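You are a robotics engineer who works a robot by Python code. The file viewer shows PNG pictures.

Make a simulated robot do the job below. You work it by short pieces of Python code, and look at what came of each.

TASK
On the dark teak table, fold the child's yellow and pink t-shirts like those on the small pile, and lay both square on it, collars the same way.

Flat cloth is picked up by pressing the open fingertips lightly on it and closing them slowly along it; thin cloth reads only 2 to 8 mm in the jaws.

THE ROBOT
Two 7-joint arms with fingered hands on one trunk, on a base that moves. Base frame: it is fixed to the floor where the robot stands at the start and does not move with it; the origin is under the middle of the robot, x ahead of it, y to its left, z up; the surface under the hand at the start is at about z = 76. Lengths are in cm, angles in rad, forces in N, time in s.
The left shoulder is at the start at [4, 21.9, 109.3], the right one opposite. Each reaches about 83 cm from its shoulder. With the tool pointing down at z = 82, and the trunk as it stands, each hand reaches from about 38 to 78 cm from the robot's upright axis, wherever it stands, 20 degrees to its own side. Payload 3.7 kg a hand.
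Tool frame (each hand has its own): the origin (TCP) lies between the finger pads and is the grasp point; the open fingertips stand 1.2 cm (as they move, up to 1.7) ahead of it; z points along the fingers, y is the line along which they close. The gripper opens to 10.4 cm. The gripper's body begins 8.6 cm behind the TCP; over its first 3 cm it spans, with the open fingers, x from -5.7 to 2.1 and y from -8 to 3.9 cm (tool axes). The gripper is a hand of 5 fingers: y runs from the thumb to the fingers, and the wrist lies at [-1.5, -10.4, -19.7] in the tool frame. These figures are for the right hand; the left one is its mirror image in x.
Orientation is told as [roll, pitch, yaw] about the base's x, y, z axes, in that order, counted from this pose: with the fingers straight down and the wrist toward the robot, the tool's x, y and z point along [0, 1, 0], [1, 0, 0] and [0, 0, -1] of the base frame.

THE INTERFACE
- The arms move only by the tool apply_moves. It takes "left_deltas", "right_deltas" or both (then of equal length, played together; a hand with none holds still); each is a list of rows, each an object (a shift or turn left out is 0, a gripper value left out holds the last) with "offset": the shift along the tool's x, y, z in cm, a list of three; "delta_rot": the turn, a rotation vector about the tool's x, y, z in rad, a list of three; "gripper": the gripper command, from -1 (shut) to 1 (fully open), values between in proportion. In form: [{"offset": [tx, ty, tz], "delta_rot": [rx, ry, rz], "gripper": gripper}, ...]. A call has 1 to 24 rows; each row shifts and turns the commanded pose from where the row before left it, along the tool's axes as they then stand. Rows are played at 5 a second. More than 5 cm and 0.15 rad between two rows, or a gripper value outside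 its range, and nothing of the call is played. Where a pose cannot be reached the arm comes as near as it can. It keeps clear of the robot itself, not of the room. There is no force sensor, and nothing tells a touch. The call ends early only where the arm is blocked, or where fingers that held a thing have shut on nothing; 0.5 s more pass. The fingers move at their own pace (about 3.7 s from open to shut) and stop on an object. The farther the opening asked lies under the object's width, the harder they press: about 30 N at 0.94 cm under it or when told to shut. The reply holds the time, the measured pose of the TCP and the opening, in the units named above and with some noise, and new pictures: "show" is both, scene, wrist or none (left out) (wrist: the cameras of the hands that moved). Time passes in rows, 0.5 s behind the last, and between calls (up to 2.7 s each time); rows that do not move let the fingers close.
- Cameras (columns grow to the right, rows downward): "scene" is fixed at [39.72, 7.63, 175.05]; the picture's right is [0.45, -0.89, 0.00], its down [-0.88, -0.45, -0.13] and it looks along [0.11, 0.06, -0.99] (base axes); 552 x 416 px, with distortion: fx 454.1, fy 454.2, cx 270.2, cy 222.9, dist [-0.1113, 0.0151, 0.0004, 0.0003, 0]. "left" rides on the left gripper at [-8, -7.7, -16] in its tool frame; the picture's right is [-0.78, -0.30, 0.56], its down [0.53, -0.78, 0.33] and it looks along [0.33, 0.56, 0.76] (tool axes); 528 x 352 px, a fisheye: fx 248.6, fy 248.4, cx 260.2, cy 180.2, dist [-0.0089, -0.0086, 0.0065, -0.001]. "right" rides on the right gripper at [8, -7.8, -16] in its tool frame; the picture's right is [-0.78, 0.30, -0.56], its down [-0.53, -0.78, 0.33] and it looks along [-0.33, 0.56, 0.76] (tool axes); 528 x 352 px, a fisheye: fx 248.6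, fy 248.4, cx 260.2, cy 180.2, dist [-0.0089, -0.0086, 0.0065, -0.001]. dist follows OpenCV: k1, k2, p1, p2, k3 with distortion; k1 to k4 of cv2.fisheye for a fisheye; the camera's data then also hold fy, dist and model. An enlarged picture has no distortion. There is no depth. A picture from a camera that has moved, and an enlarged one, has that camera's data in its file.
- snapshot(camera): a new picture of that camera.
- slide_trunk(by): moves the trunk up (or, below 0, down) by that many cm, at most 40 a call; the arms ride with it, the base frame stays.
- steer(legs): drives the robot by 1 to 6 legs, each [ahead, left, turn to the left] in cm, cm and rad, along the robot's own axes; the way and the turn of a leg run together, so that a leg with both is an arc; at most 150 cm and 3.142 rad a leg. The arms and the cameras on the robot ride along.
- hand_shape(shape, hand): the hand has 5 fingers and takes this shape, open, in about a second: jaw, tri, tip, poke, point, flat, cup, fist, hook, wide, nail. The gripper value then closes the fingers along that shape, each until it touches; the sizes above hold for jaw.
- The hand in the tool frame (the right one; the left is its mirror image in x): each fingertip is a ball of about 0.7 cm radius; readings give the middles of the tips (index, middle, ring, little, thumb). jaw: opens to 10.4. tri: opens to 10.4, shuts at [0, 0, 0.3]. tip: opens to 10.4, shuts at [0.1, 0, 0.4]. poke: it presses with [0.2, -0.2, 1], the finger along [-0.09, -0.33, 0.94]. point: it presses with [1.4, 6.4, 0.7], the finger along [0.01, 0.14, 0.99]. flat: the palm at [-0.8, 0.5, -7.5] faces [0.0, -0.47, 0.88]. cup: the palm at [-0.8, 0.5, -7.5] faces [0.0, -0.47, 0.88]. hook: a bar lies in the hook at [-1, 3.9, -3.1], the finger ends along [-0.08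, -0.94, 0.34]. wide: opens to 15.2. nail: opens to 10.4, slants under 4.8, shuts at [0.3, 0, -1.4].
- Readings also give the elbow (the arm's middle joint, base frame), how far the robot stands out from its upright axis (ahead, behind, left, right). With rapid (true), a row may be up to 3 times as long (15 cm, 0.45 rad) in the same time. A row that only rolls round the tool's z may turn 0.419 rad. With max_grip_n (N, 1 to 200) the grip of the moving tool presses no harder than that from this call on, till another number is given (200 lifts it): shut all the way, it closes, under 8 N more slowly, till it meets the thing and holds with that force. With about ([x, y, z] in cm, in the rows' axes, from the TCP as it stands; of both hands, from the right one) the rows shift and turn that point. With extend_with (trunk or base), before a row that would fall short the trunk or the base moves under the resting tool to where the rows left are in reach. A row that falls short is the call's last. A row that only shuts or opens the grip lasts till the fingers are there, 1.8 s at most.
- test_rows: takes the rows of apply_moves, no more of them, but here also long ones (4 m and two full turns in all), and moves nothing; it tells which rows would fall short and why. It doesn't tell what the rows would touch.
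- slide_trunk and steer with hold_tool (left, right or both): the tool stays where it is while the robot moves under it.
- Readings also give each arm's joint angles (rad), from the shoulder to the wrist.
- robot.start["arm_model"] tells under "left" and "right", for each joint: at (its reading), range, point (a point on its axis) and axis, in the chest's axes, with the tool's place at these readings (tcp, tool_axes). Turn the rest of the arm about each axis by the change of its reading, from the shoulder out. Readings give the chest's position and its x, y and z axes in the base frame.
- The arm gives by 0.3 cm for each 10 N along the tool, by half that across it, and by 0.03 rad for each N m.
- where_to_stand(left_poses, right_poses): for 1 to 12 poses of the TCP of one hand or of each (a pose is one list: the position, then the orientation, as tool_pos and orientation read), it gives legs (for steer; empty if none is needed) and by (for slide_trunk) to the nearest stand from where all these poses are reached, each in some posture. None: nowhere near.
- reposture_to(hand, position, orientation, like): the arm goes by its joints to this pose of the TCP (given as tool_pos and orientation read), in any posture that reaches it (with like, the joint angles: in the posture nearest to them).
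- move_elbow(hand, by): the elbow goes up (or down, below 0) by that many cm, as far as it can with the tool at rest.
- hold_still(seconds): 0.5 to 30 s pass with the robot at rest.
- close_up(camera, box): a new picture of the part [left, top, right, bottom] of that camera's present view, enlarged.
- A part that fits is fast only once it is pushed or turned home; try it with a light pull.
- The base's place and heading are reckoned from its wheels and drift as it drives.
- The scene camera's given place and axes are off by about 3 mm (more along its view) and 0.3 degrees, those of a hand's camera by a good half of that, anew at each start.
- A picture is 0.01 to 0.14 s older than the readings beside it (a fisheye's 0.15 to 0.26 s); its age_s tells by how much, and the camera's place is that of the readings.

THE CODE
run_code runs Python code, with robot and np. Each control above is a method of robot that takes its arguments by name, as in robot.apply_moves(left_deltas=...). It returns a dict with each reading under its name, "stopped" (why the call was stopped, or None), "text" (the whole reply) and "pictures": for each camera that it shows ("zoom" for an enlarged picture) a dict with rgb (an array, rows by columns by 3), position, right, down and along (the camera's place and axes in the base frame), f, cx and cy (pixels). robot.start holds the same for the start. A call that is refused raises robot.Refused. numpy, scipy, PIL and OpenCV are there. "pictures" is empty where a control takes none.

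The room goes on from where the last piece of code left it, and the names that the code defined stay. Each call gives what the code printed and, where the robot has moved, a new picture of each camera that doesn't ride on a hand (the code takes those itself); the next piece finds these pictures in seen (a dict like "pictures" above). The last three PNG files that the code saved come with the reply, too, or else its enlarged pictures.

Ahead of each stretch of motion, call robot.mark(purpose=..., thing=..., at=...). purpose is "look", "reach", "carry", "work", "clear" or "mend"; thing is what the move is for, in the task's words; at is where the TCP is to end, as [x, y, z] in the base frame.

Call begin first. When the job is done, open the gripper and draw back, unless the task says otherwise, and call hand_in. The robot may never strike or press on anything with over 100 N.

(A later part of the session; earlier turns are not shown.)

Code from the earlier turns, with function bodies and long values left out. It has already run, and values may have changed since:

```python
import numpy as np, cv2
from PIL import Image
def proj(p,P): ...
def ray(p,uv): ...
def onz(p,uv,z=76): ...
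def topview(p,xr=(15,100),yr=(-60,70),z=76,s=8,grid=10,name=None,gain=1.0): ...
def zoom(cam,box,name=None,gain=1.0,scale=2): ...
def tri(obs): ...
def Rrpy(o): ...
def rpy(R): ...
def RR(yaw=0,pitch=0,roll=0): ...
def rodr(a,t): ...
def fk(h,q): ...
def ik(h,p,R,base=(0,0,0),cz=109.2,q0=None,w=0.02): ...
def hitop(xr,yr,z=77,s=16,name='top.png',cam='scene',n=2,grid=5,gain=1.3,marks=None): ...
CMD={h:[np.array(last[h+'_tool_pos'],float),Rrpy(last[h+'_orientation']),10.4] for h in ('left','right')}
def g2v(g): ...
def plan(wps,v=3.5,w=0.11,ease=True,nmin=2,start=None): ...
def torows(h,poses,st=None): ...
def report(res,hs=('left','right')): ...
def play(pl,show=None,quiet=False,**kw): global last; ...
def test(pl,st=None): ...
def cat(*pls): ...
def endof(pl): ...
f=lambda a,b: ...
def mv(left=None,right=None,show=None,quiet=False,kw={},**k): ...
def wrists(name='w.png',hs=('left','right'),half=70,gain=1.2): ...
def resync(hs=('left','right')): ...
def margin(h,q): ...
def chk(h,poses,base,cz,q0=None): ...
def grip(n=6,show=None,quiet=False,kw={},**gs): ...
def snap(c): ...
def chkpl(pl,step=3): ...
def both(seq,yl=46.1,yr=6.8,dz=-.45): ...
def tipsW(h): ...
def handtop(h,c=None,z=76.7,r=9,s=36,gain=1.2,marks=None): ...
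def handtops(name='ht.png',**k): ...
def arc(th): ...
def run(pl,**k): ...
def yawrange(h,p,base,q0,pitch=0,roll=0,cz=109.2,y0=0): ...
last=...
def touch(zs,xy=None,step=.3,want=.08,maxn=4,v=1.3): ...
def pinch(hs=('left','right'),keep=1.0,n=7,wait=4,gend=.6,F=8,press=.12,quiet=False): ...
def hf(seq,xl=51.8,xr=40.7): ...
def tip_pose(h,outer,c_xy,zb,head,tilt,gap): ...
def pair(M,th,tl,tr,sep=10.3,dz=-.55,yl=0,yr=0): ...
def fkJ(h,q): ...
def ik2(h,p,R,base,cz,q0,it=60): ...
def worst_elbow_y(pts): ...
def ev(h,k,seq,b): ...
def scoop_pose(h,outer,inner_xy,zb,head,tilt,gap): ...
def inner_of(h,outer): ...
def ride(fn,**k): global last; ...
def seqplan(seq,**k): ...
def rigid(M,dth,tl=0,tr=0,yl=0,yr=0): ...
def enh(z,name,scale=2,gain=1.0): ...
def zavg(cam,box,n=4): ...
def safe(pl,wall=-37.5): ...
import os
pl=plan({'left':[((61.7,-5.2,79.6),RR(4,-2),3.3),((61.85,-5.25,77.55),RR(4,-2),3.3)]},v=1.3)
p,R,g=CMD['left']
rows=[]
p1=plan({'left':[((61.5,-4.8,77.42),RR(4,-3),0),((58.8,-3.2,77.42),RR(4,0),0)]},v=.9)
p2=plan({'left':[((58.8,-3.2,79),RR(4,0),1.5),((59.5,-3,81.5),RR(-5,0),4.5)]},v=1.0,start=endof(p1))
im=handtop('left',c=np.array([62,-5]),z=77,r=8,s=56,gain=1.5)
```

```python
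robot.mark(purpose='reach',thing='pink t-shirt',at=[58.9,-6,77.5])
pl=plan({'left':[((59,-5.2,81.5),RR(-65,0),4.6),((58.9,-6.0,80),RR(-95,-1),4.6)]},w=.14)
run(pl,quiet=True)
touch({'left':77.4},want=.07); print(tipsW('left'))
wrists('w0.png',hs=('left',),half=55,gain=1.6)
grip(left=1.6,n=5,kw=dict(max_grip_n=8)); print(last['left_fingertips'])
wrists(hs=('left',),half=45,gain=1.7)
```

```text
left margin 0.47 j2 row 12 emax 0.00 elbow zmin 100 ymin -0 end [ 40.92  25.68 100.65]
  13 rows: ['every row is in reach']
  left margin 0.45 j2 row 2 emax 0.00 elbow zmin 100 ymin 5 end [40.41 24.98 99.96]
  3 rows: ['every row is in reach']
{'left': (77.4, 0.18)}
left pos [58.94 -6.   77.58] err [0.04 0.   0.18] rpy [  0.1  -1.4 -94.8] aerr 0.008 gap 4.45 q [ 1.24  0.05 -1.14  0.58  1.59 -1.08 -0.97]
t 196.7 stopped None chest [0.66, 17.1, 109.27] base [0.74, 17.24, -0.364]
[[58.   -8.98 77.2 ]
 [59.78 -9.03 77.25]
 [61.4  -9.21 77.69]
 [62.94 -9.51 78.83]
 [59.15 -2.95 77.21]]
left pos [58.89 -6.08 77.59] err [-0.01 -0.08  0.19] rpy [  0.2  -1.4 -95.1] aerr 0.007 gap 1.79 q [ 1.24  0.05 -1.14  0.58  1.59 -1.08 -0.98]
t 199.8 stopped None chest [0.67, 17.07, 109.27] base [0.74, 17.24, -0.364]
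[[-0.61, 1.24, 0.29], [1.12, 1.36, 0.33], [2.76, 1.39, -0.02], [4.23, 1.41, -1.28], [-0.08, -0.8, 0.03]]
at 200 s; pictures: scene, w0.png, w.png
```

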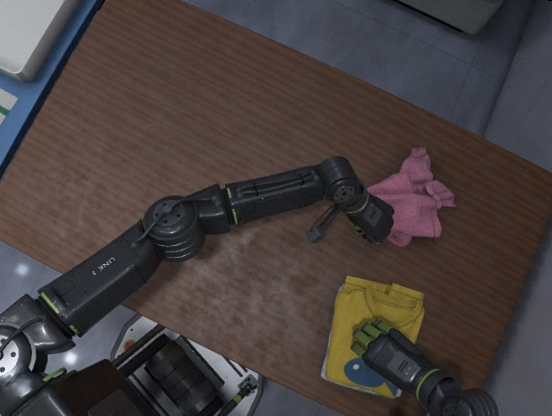

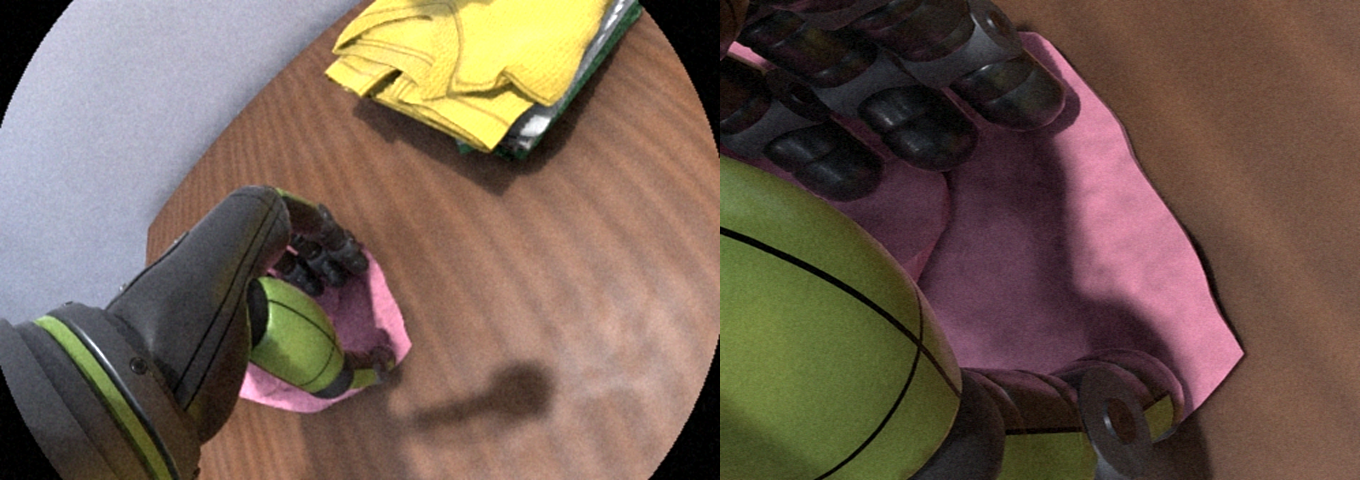

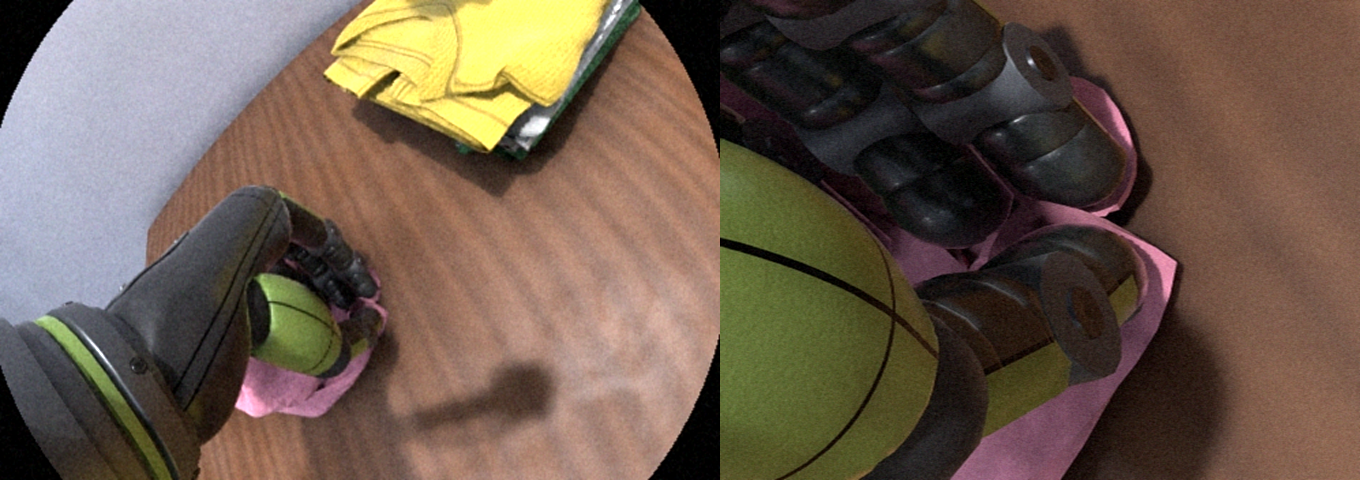

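```python
p,R,g=CMD['left']
play({'left':[(p+[0,0,.05],R,.8),(p+[0,0,.1],R,0),(p+[0,0,.1],R,0),(p+[0,0,.15],R,0),(p+[0,0,.3],R,0)]},max_grip_n=8); print(last['left_fingertips'])
wrists(hs=('left',),half=30,gain=2.0)
```

```text
left pos [58.95 -6.02 77.67] err [ 0.05 -0.02 -0.03] rpy [  0.   -1.2 -95. ] aerr 0.004 gap 0.99 q [ 1.25  0.05 -1.14  0.58  1.59 -1.09 -0.97]
t 202.0 stopped None chest [0.7, 17.06, 109.27] base [0.74, 17.24, -0.364]
[[-0.63, 0.86, 0.26], [1.11, 0.84, 0.29], [2.68, 0.77, 0.03], [4.32, 0.99, -1.2], [-0.08, -0.66, 0.09]]
at 202 s; pictures: scene, w.png
```

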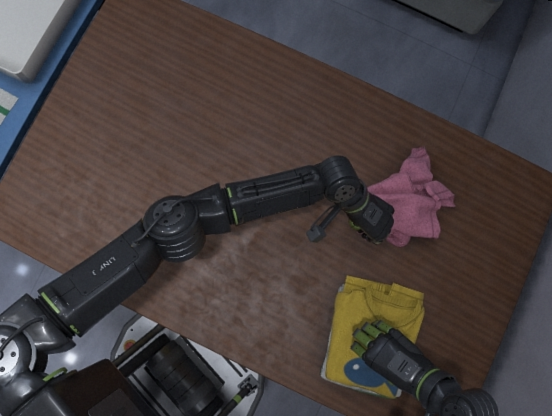

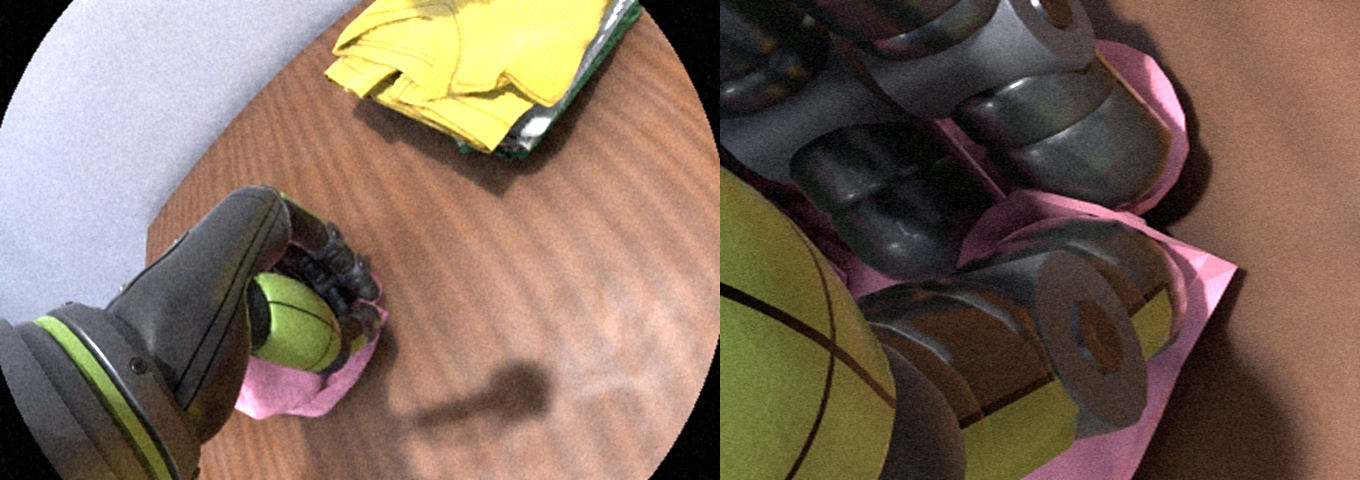

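```python
robot.mark(purpose='work',thing='pink t-shirt',at=[58,8,120])
pl=plan({'left':[((59,-5.8,80),RR(-95,-2),None),((60,-2,90),RR(-80,-8),None)]},v=1.5)
run(pl); print(last['left_fingertips'])
wrists(hs=('left',),half=55,gain=1.6)
```

```text
left margin 0.46 j2 row 0 emax 0.00 elbow zmin 100 ymin 5 end [ 43.19  35.1  102.5 ]
  11 rows: ['every row is in reach']
left pos [59.99 -1.83 89.85] err [-0.01  0.17 -0.15] rpy [ -0.1  -7.8 -80.1] aerr 0.005 gap 0.99 q [ 1.32  0.39 -1.14  1.16  1.5  -1.04 -0.39]
t 204.7 stopped None chest [0.73, 17.1, 109.24] base [0.74, 17.24, -0.364]
[[-0.63, 0.86, 0.26], [1.11, 0.84, 0.29], [2.68, 0.77, 0.03], [4.32, 0.99, -1.2], [-0.12, -0.62, -0.01]]
at 205 s; pictures: scene, w.png
```

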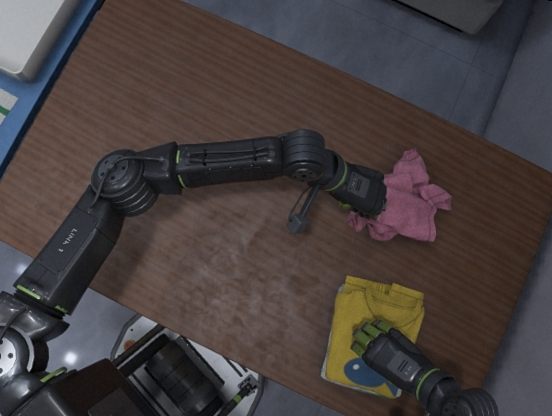

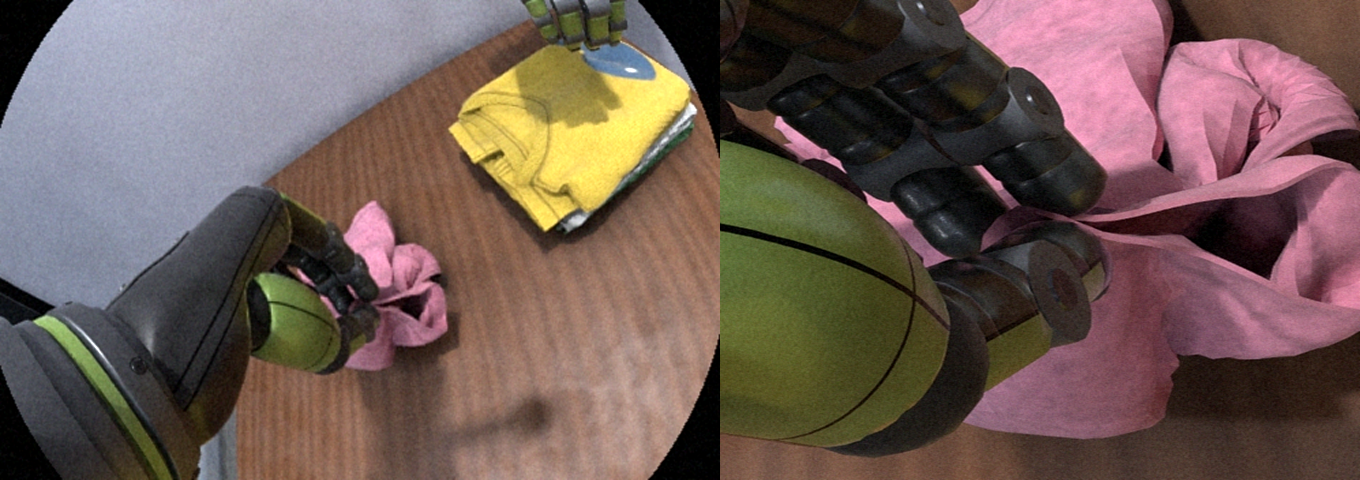

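```python
pl=plan({'left':[((63,3,104),RR(-62,-14),None),((63,9,120),RR(-45,-22),None),((61,12,135),RR(-35,-30),None)]},v=2.8)
run(pl); print(last['left_fingertips'],last['left_elbow'])
wrists(half=80,gain=1.4)
```

```text
left margin 0.58 j6 row 19 emax 0.00 elbow zmin 103 ymin 12 end [ 39.97  41.18 123.89]
  20 rows: ['every row is in reach']
left pos [ 61.01  12.18 134.92] err [ 0.01  0.18 -0.08] rpy [  0.1 -29.9 -35.1] aerr 0.003 gap 0.67 q [ 2.09  0.53 -1.02  1.22  1.2  -1.43  0.43]
t 209.6 stopped None chest [0.69, 17.16, 109.12] base [0.74, 17.24, -0.364]
[[-0.63, 0.86, 0.26], [1.02, 0.79, 0.26], [2.67, 0.49, -0.06], [4.34, 0.79, -1.22], [-0.07, -0.55, 0.11]] [39.72, 41.51, 124.01]
at 211 s; pictures: scene, w.png
```

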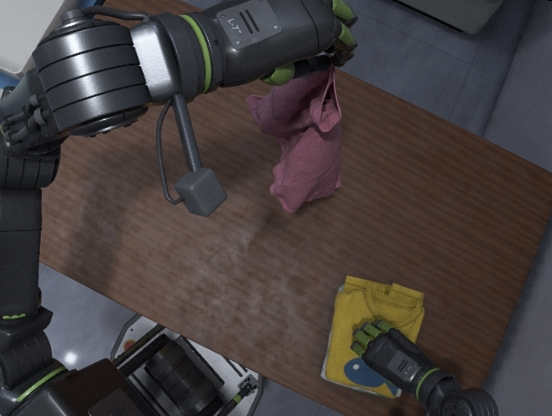

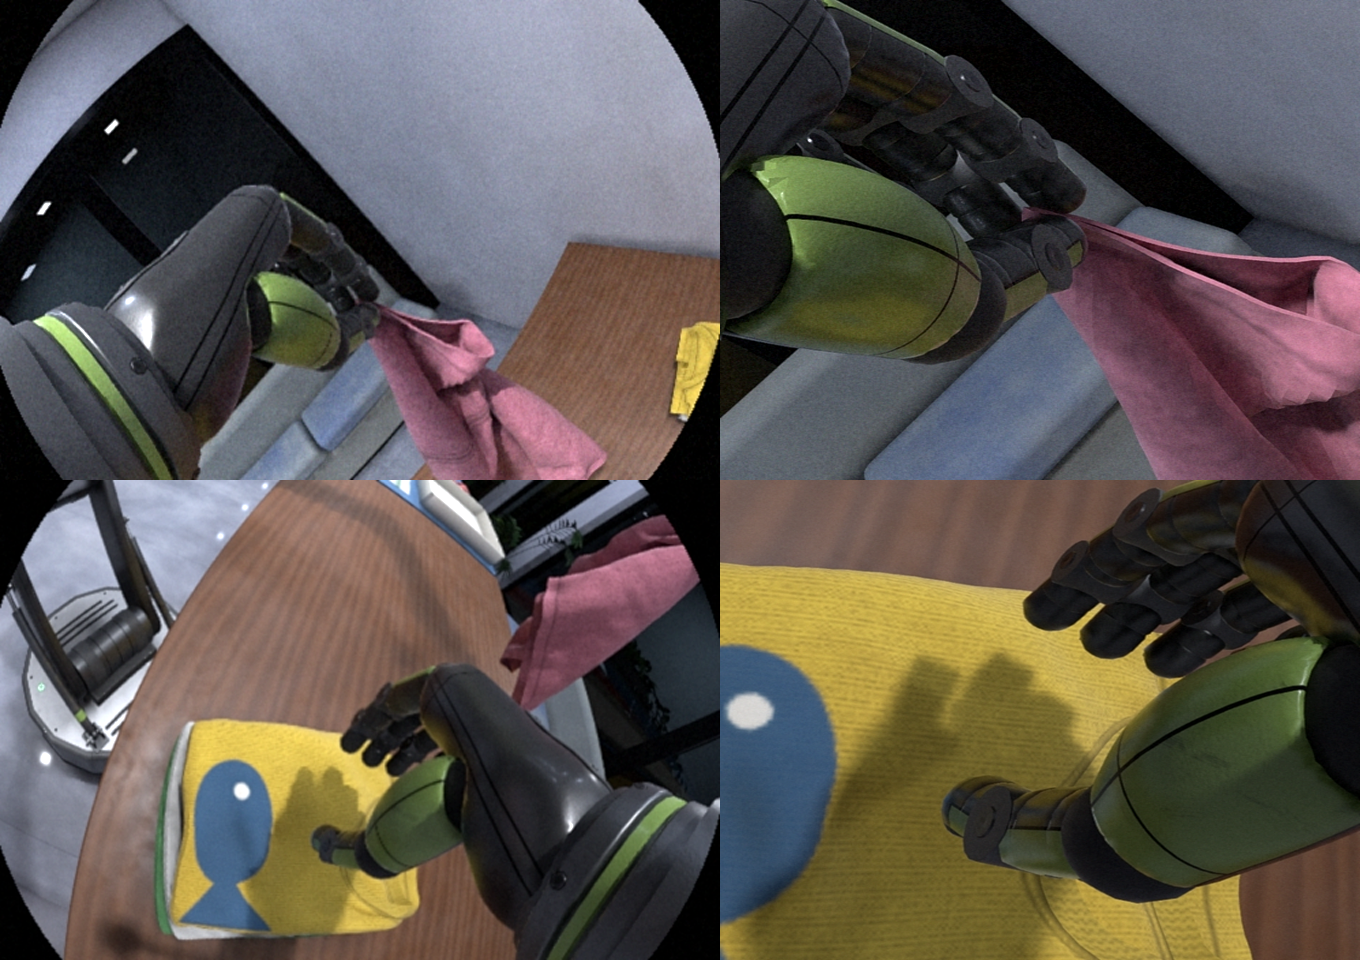

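```python
zs=zavg('scene',[235,55,365,225],1); enh(zs,'z1.png',2.2,1.1)
zr=zavg('right',[350,10,520,190],1); enh(zr,'z2.png',2.2,1.1)
zl=zavg('left',[270,210,470,352],1); enh(zl,'z3.png',2,1.1)
```

```text
at 214 s; pictures: z1.png, z2.png, z3.png
```

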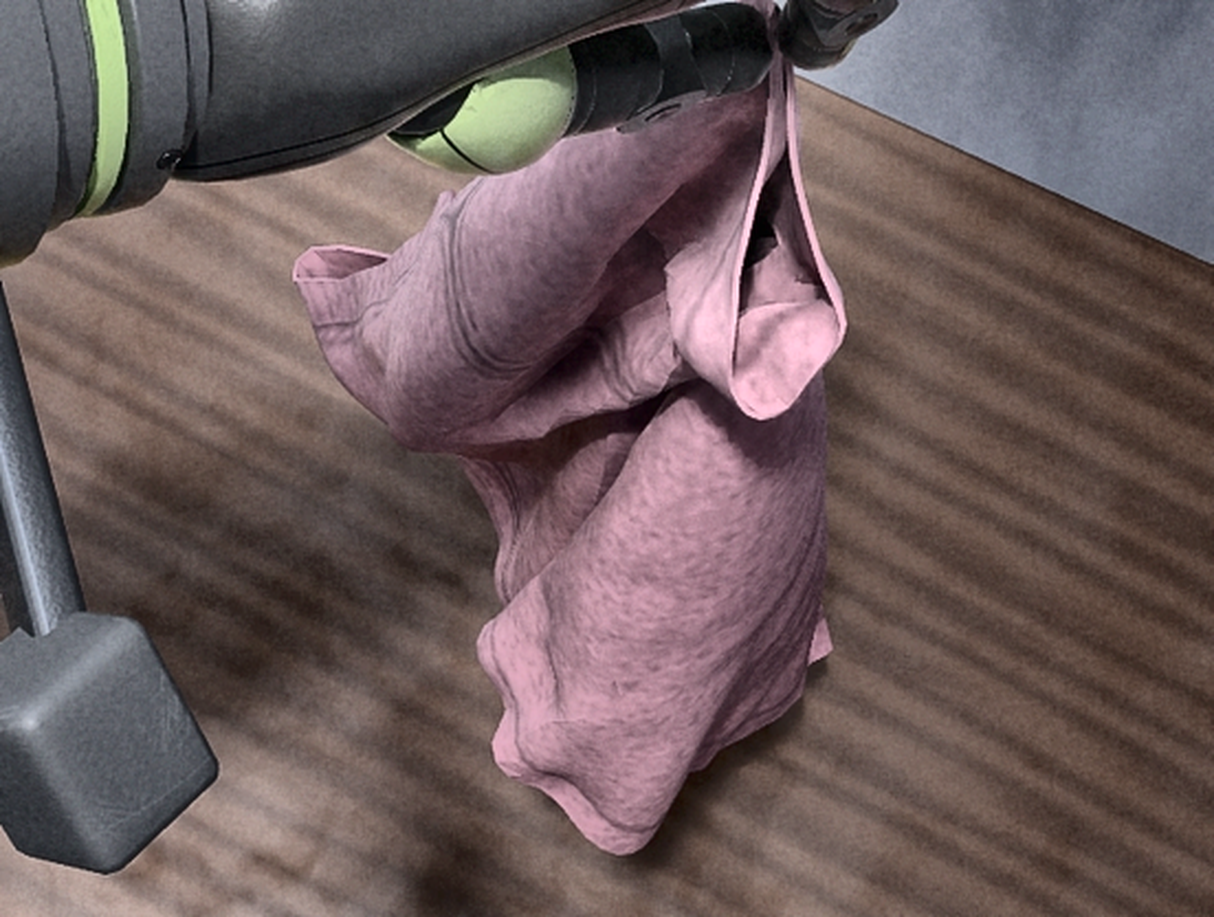

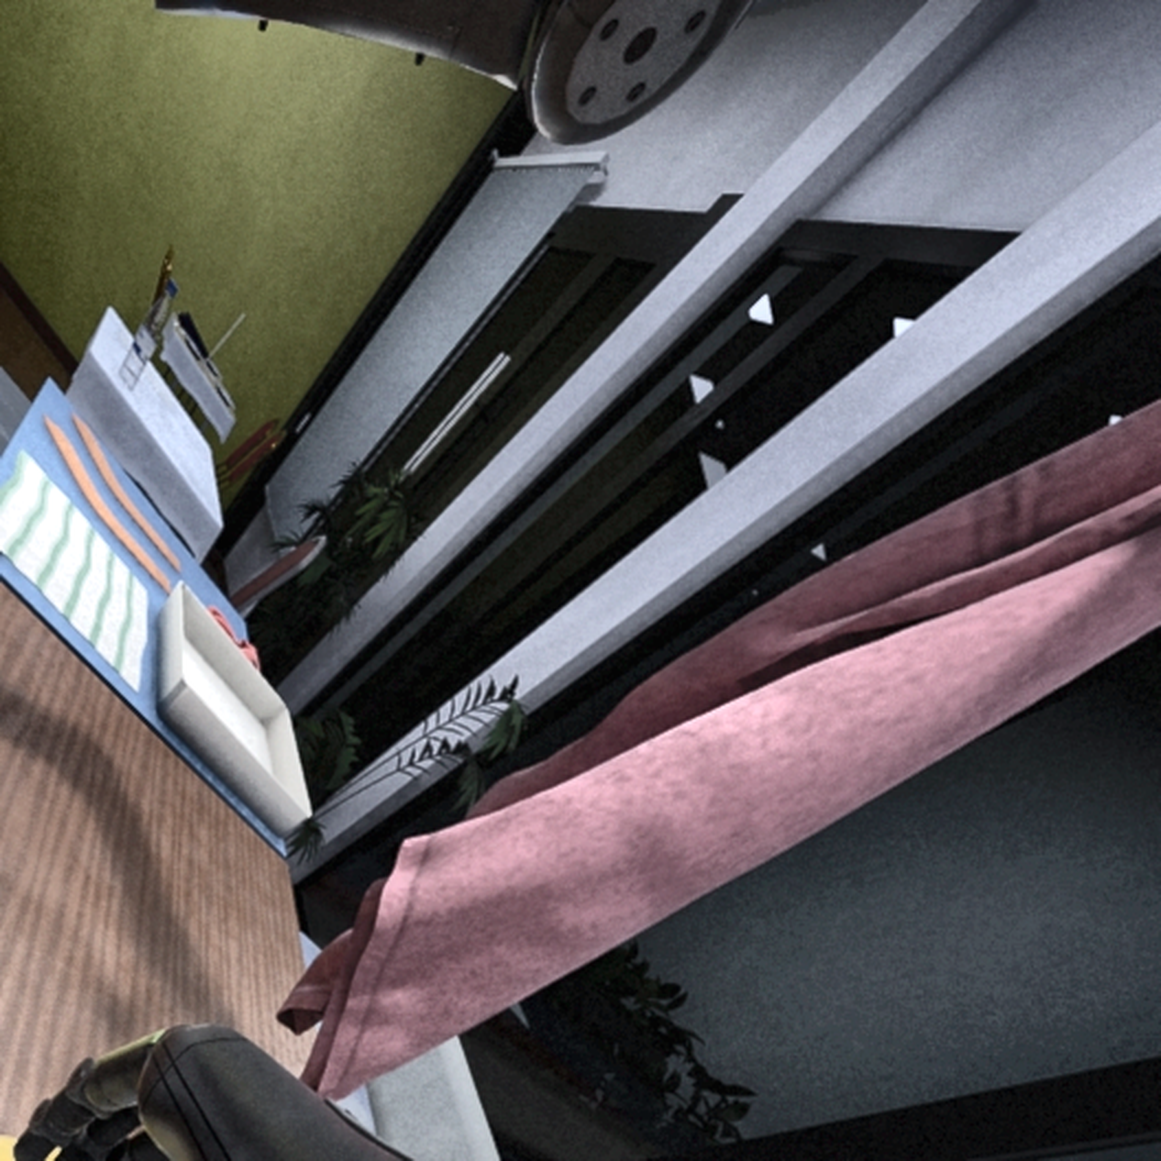

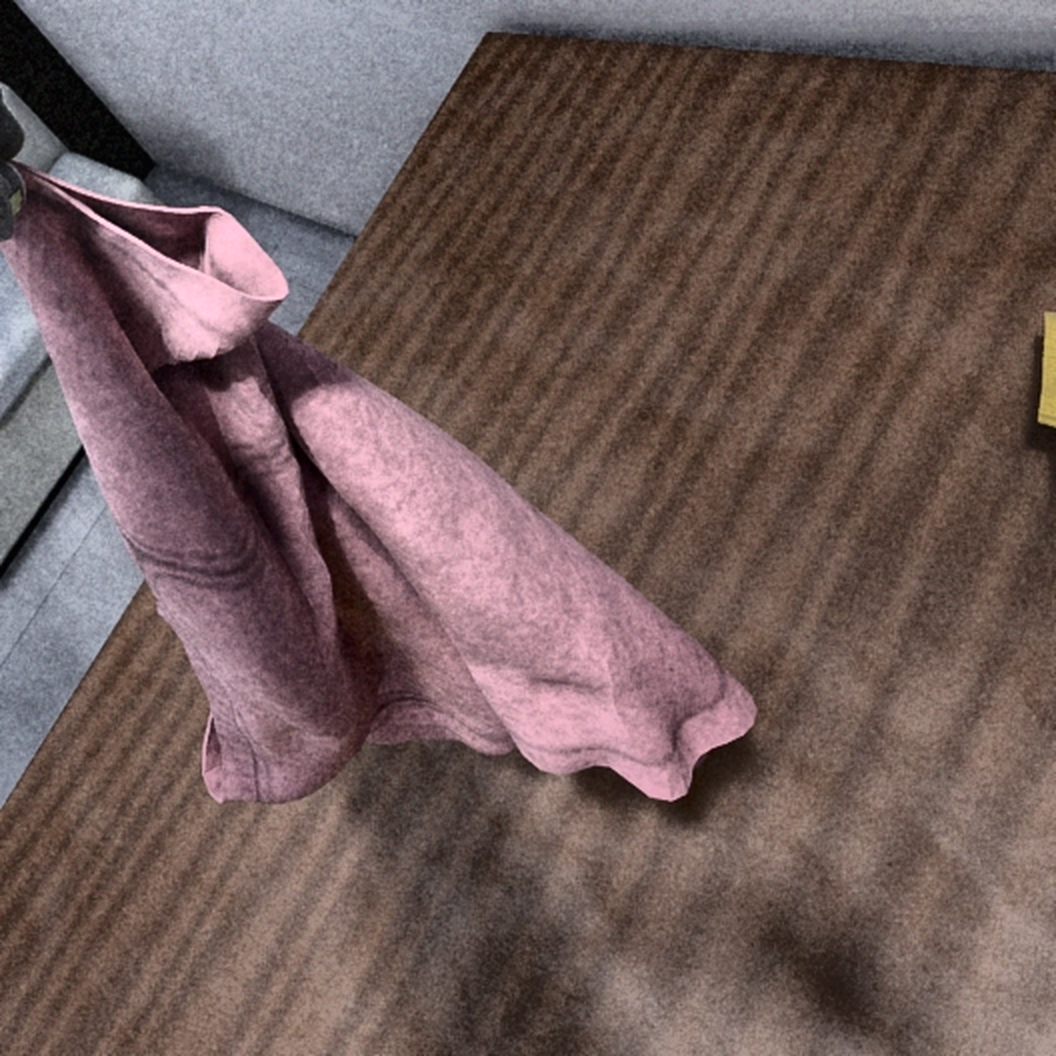

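```python
def px(z,scale): return lambda a,b:(z,((a+.5)/scale-.5,(b+.5)/scale-.5))
ps,pr,pl_=px(zs,2.2),px(zr,2.2),px(zl,2)
print('hem bump R',tri([ps(622,853),pl_(755,715)]),tri([ps(622,853),pr(403,840)]))
print('hem bump M',tri([ps(500,765),pl_(678,798)]),tri([ps(500,765),pr(403,840)]))
print('hem bump L',tri([ps(482,640),pl_(555,773)]))
print('far corner',tri([ps(830,655),pr(325,1098)]),tri([ps(803,698),pr(325,1098)]))
print('collar',tri([ps(297,270),pl_(215,795)]))
print('cuff low',tri([ps(760,415),pl_(285,295)]))
z1=zavg('scene',[290,130,350,215],4); enh(z1,'z1.png',2.2,1.1)
c=proj(snap('right'),np.array([58,10,98.])); print(c)
z2=zavg('right',[int(c[0]-45),int(c[1]-45),int(c[0]+45),int(c[1]+45)],4); enh(z2,'z2.png',2,1.1)
c=proj(snap('left'),np.array([57,11,102.])); print(c)
z3=zavg('left',[int(c[0]-45),int(c[1]-45),int(c[0]+45),min(352,int(c[1]+45))],4); enh(z3,'z3.png',2,1.1)
```

```text
hem bump R (array([52.41,  7.79, 99.81]), [0.16, 0.16]) (array([ 51.31,   8.33, 100.63]), [0.96, 0.96])
hem bump M (array([ 52.14,  12.15, 105.53]), [0.14, 0.14]) (array([53.09, 12.43, 99.87]), [0.1, 0.1])
hem bump L (array([ 54.92,  14.2 , 105.82]), [0.14, 0.14])
far corner (array([64.48,  4.27, 87.27]), [0.09, 0.09]) (array([62.9 ,  3.96, 87.72]), [0.58, 0.58])
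collar (array([ 61.84,  23.58, 108.35]), [0.17, 0.17])
cuff low (array([ 57.1 ,   9.31, 127.49]), [0.08, 0.08])
[410.49 101.65]
[408.79 339.22]
at 214 s; pictures: z1.png, z2.png, z3.png
```

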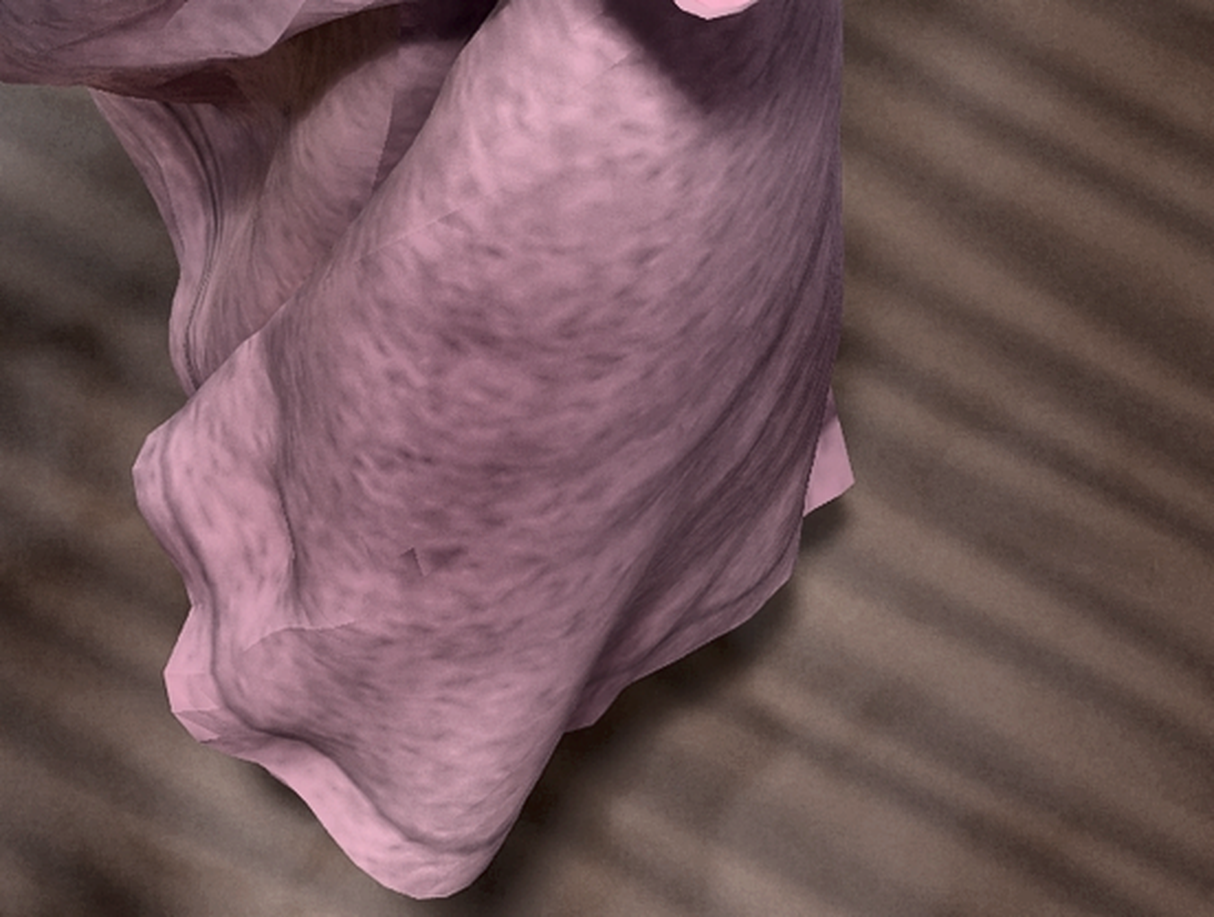

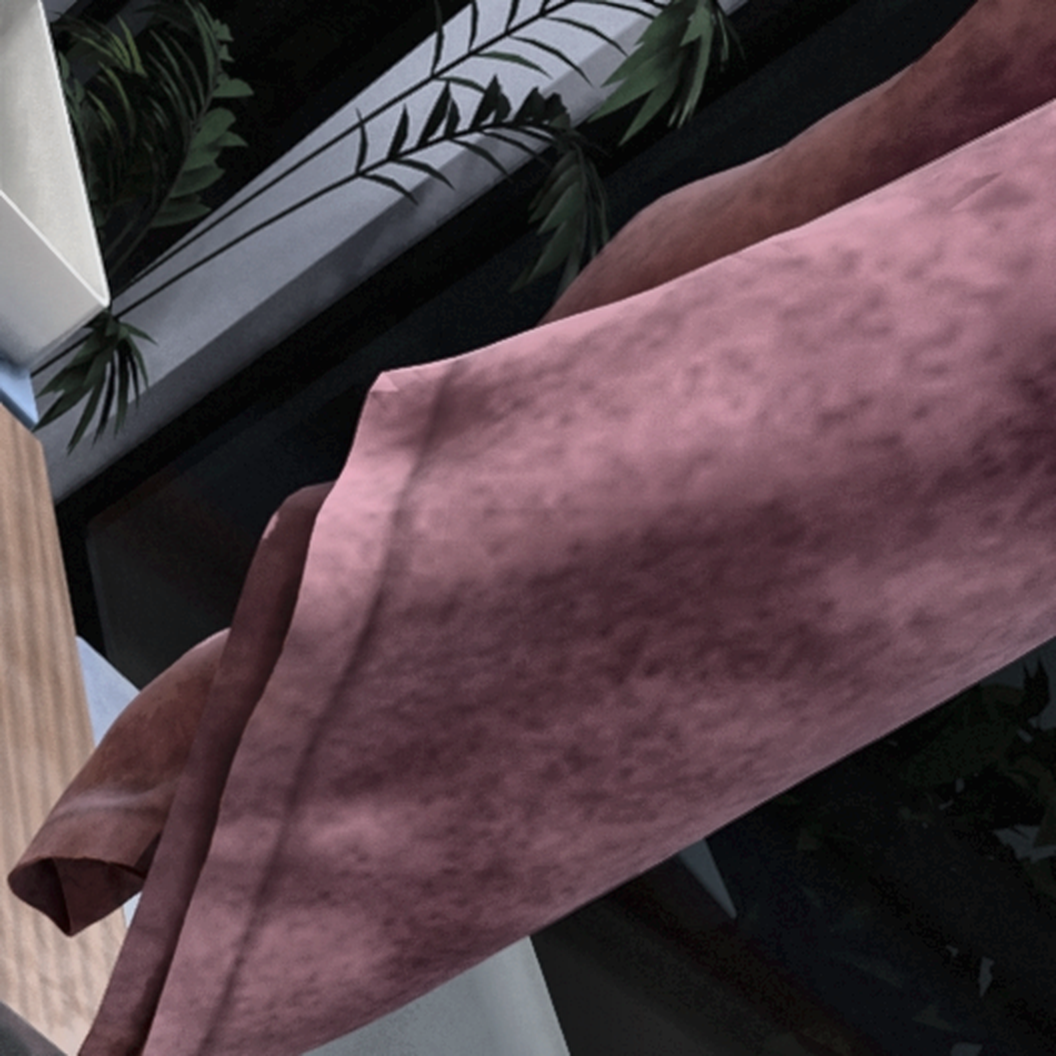

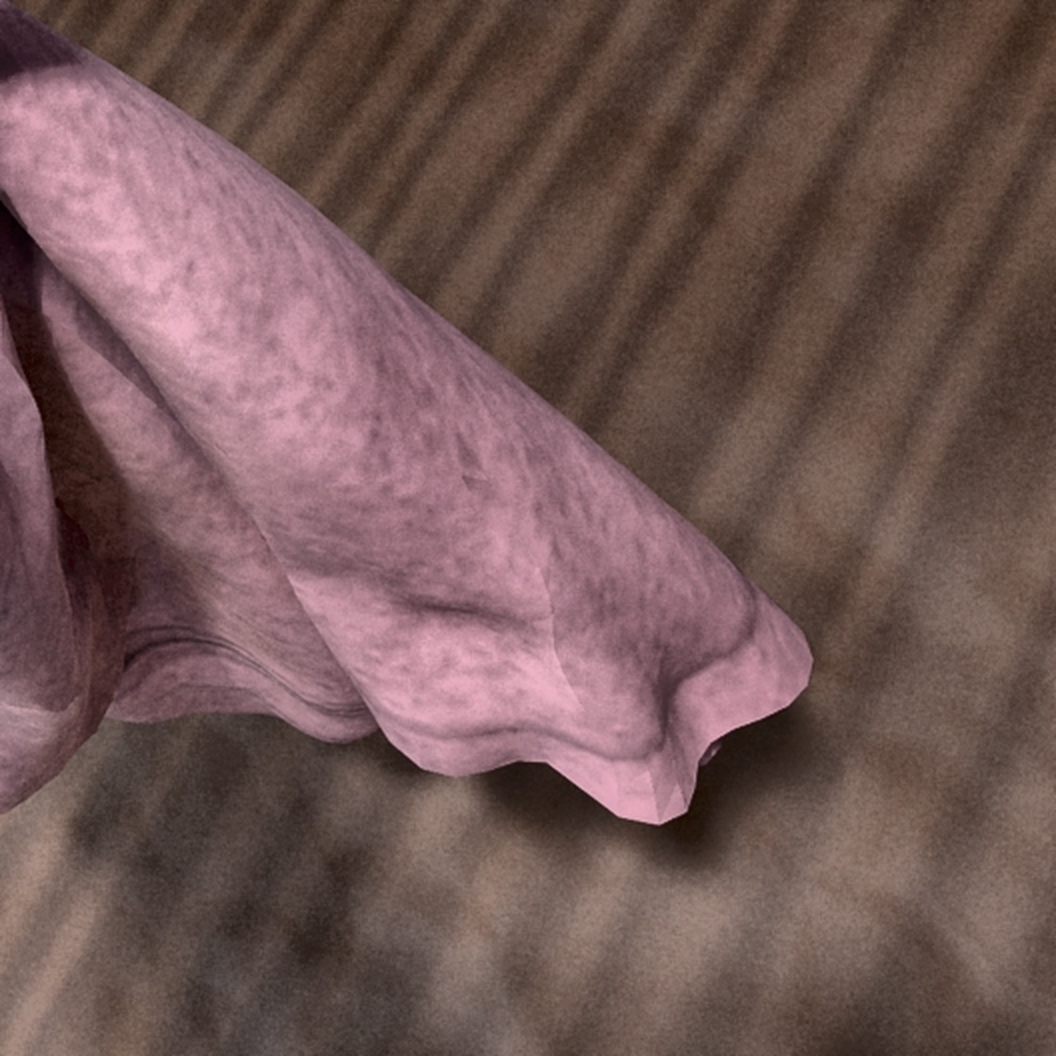

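```python
hd=last['robot x, y, heading'][2]+0.18; d=np.array([-0.7,2.0]); leg=[float(d[0]*np.cos(hd)+d[1]*np.sin(hd)),float(-d[0]*np.sin(hd)+d[1]*np.cos(hd)),0.36]
ride(robot.steer,legs=[leg]); print(last['left_fingertips'])
def Rfrom(z,y):
    z=np.array(z,float); z/=np.linalg.norm(z); y=np.array(y,float); y-=z*(y@z); y/=np.linalg.norm(y); return np.array([np.cross(y,z),y,z]).T
def shake(head,down):   # right hand pointing at heading `head`, tipped down, fingers on its right
    a,d=np.radians(head),np.radians(down); return Rfrom([np.cos(a)*np.cos(d),np.sin(a)*np.cos(d),-np.sin(d)],[np.sin(a),-np.cos(a),0])
for hd_,dn in ((50,20),(50,35),(70,30),(30,30)):
    pl=plan({'right':[((45,10,100),shake(hd_,dn),4)]}); print(hd_,dn,safe(pl))
```

```text
left pos [ 58.36  35.65 134.84] err [0. 0. 0.] rpy [  0.1 -29.9 -14.4] aerr 0.000 gap 0.67 q [ 2.09  0.53 -1.02  1.22  1.2  -1.42  0.43]
right pos [45.52  0.74 89.95] err [0. 0. 0.] rpy [  0.   -0.1 100. ] aerr 0.000 gap 4.48 q [ 1.4   0.89 -1.3   1.61  2.03 -1.38 -1.06]
t 215.6 stopped None chest [0.13, 19.02, 109.12] base [-0.52, 19.27, 0.0]
stands out [62.0, 38.0, 44.0, 53.0] elbows [27.92, 55.69, 124.01] [25.0, -26.3, 106.0]
[[-0.63, 0.86, 0.26], [1.02, 0.79, 0.26], [2.67, 0.49, -0.06], [4.34, 0.79, -1.22], [-0.07, -0.55, 0.11]]
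  right margin 0.05 j4 row 22 emax 1.92 elbow zmin 96 ymin -33 end [ 22.87 -26.63 100.97]
  27 rows: ['right hand would fall short: row 22, 23, 24 (row 22: joint 4 at its end (1 is at the shoulder); short by 0.6 cm and 0.105 rad; the last pose is in reach with the trunk moved by 5.0 cm; with extend_with the robot looks for a place from which the rows are in reach)']
50 20 False
  right margin 0.05 j4 row 23 emax 0.57 elbow zmin 102 ymin -32 end [ 25.83 -24.82 104.04]
  27 rows: ['every row is in reach']
50 35 False
  right margin 0.10 j4 row 23 emax 0.00 elbow zmin 103 ymin -32 end [ 18.68 -30.1  103.22]
  24 rows: ['every row is in reach']
70 30 True
  right margin 0.05 j4 row 21 emax 1.75 elbow zmin 99 ymin -33 end [ 30.29 -19.78 107.68]
  30 rows: ['right hand would fall short: row 19, 20, 21, 22, 23, 24 (row 19: joint 4 at its end (1 is at the shoulder); short by 0.9 cm and 0.192 rad; another posture of the arm reaches the last pose; with extend_with the robot looks for a place from which the rows are in reach)']
30 30 False
at 219 s; pictures: scene
```

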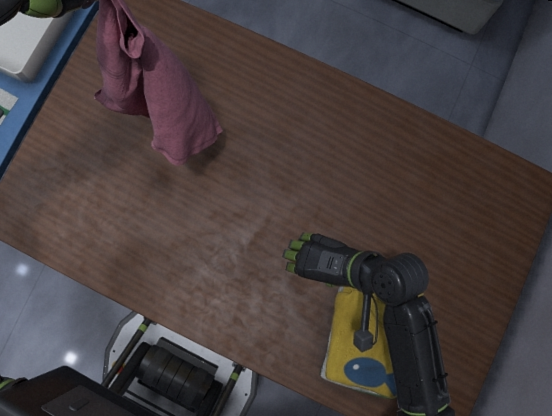

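```python
robot.mark(purpose='reach',thing='pink t-shirt',at=[52,28,101])
pl=plan({'right':[((44,10,97),shake(75,50),4.2),((43,19,101),shake(55,25),4)],'left':[((60,35,135),RR(6,-28),None),((61,34,135),RR(25,-26),None)]},v=2.5,w=.13)
run(pl); print(last['left_fingertips'])
wrists(half=100,gain=1.4)
zs=zavg('scene',[70,0,260,190],1); enh(zs,'z1.png',2.2,1.1)
```

```text
right margin 0.05 j4 row 20 emax 0.41 elbow zmin 99 ymin -31 end [ 29.83 -17.4   99.06]
  left margin 0.33 j6 row 23 emax 0.00 elbow zmin 124 ymin 28 end [ 28.09  43.42 129.14]
  24 rows: ['every row is in reach']
Traceback (most recent call last):
  File "code90", line 4, in <module>
    run(pl); print(last['left_fingertips'])
    ~~~^^^^
  File "code39", line 17, in run
    if not safe(pl): raise RuntimeError('path not safe, not played')
                     ^^^^^^^^^^^^^^^^^^^^^^^^^^^^^^^^^^^^^^^^^^^^^^^
RuntimeError: path not safe, not played
at 221 s; pictures: scene
```

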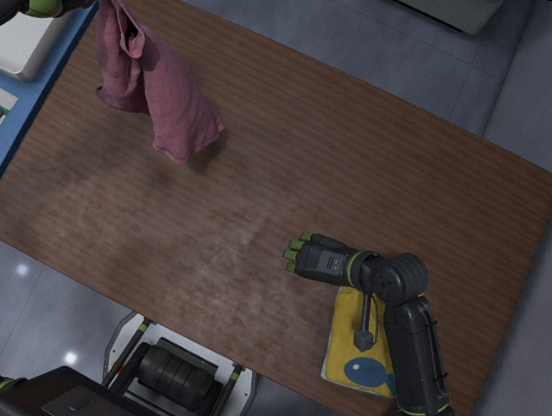

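```python
pl=plan({'right':[((47,10,97),shake(78,50),4.2),((48,19,101),shake(58,25),4)],'left':[((62,35,135),RR(6,-30),None),((65,34,135),RR(25,-30),None)]},v=2.5,w=.13)
run(pl); print(last['left_fingertips'])
wrists(half=100,gain=1.4)
zs=zavg('scene',[90,0,280,170],1); enh(zs,'z1.png',2.2,1.1)
```

```text
right margin 0.19 j4 row 20 emax 0.00 elbow zmin 100 ymin -31 end [ 29.03 -19.48 100.26]
  left margin 0.46 j2 row 22 emax 0.00 elbow zmin 124 ymin 27 end [ 28.72  40.82 128.49]
  23 rows: ['every row is in reach']
right pos [ 47.92  19.12 101.06] err [-0.08  0.12  0.06] rpy [ 64.8   0.1 -32. ] aerr 0.004 gap 3.93 q [ 1.27  0.62 -1.3   2.33  0.28 -1.45  2.57]
left pos [ 64.92  34.05 134.95] err [-0.08  0.05 -0.05] rpy [  0.2 -30.3  24.7] aerr 0.007 gap 0.67 q [ 2.2   0.09 -1.3   0.69  0.75 -1.55  0.82]
t 227.9 stopped None chest [0.12, 19.11, 108.99] base [-0.52, 19.28, 0.002]
[[-0.63, 0.86, 0.26], [1.02, 0.79, 0.26], [2.67, 0.49, -0.06], [4.34, 0.79, -1.22], [-0.07, -0.55, 0.11]]
at 230 s; pictures: scene, w.png, z1.png
```

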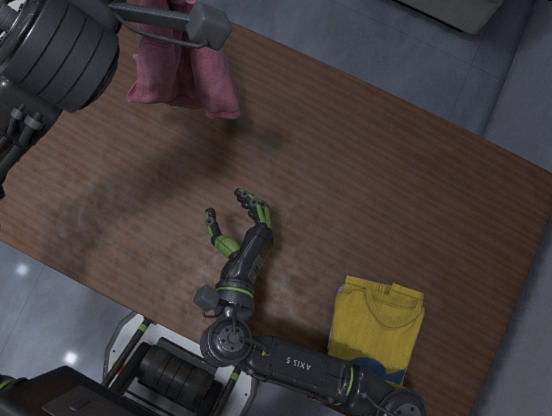

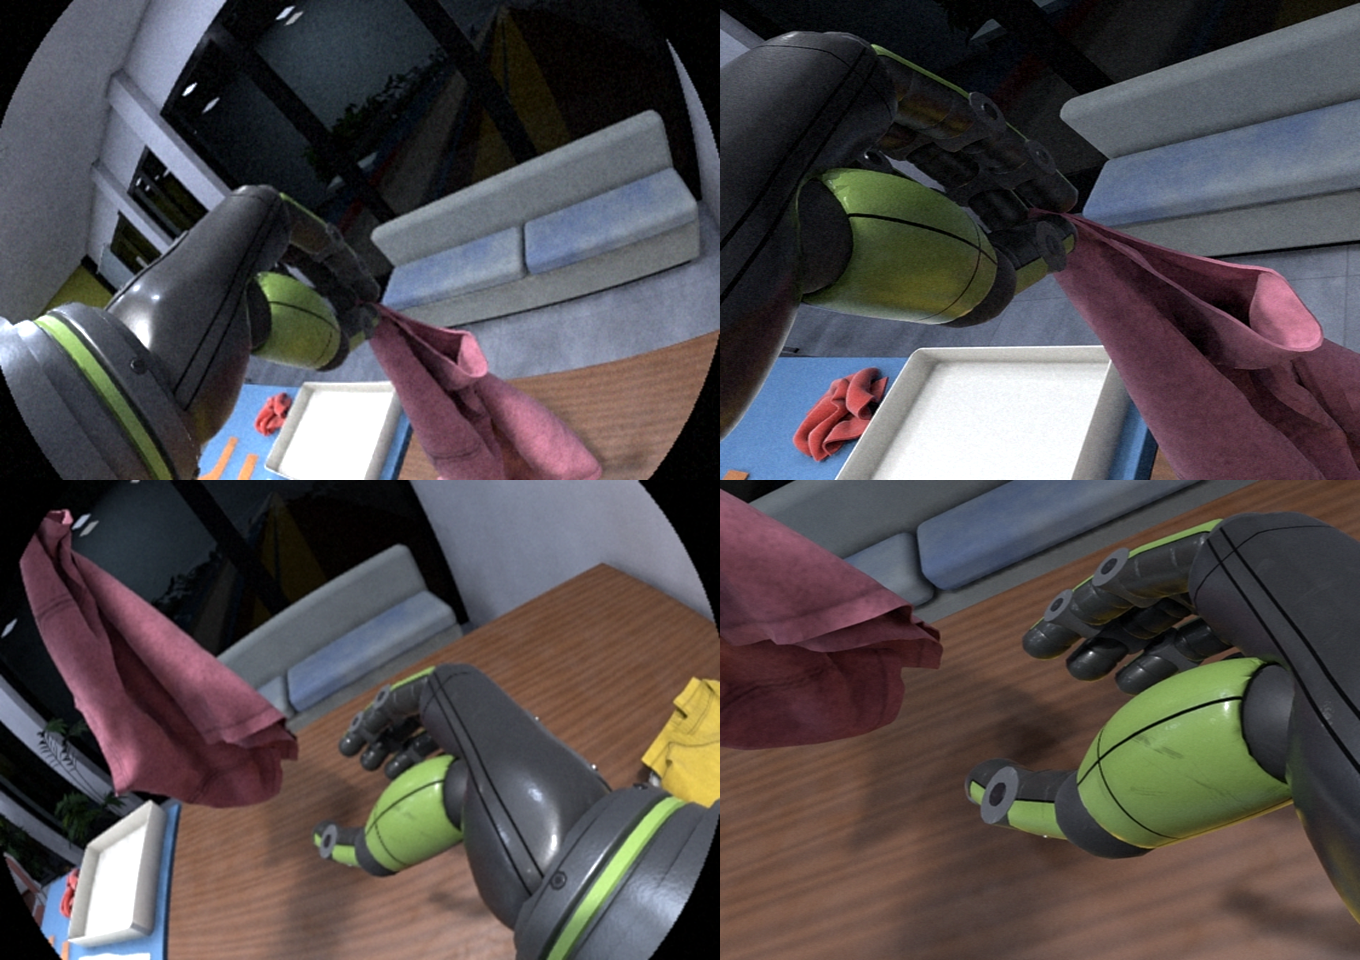

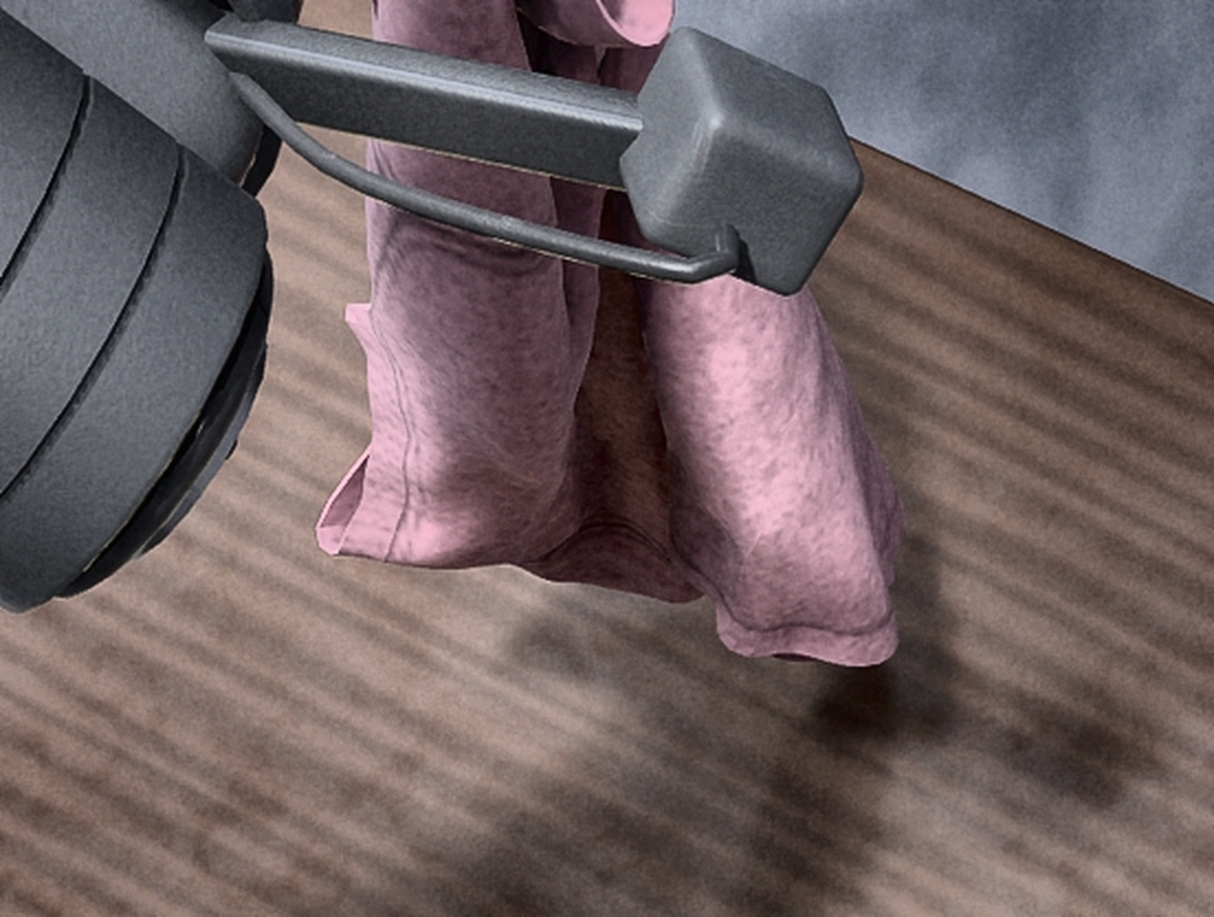

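```python
za=zavg('right',[10,20,240,250],3); enh(za,'z1.png',2.2,1.1)
zr=zavg('right',[125,130,230,235],4); enh(zr,'z2.png',2.2,1.1)
zs=zavg('scene',[180,60,255,130],3); enh(zs,'z3.png',2,1.1)
```

```text
at 232 s; pictures: z1.png, z2.png, z3.png
```

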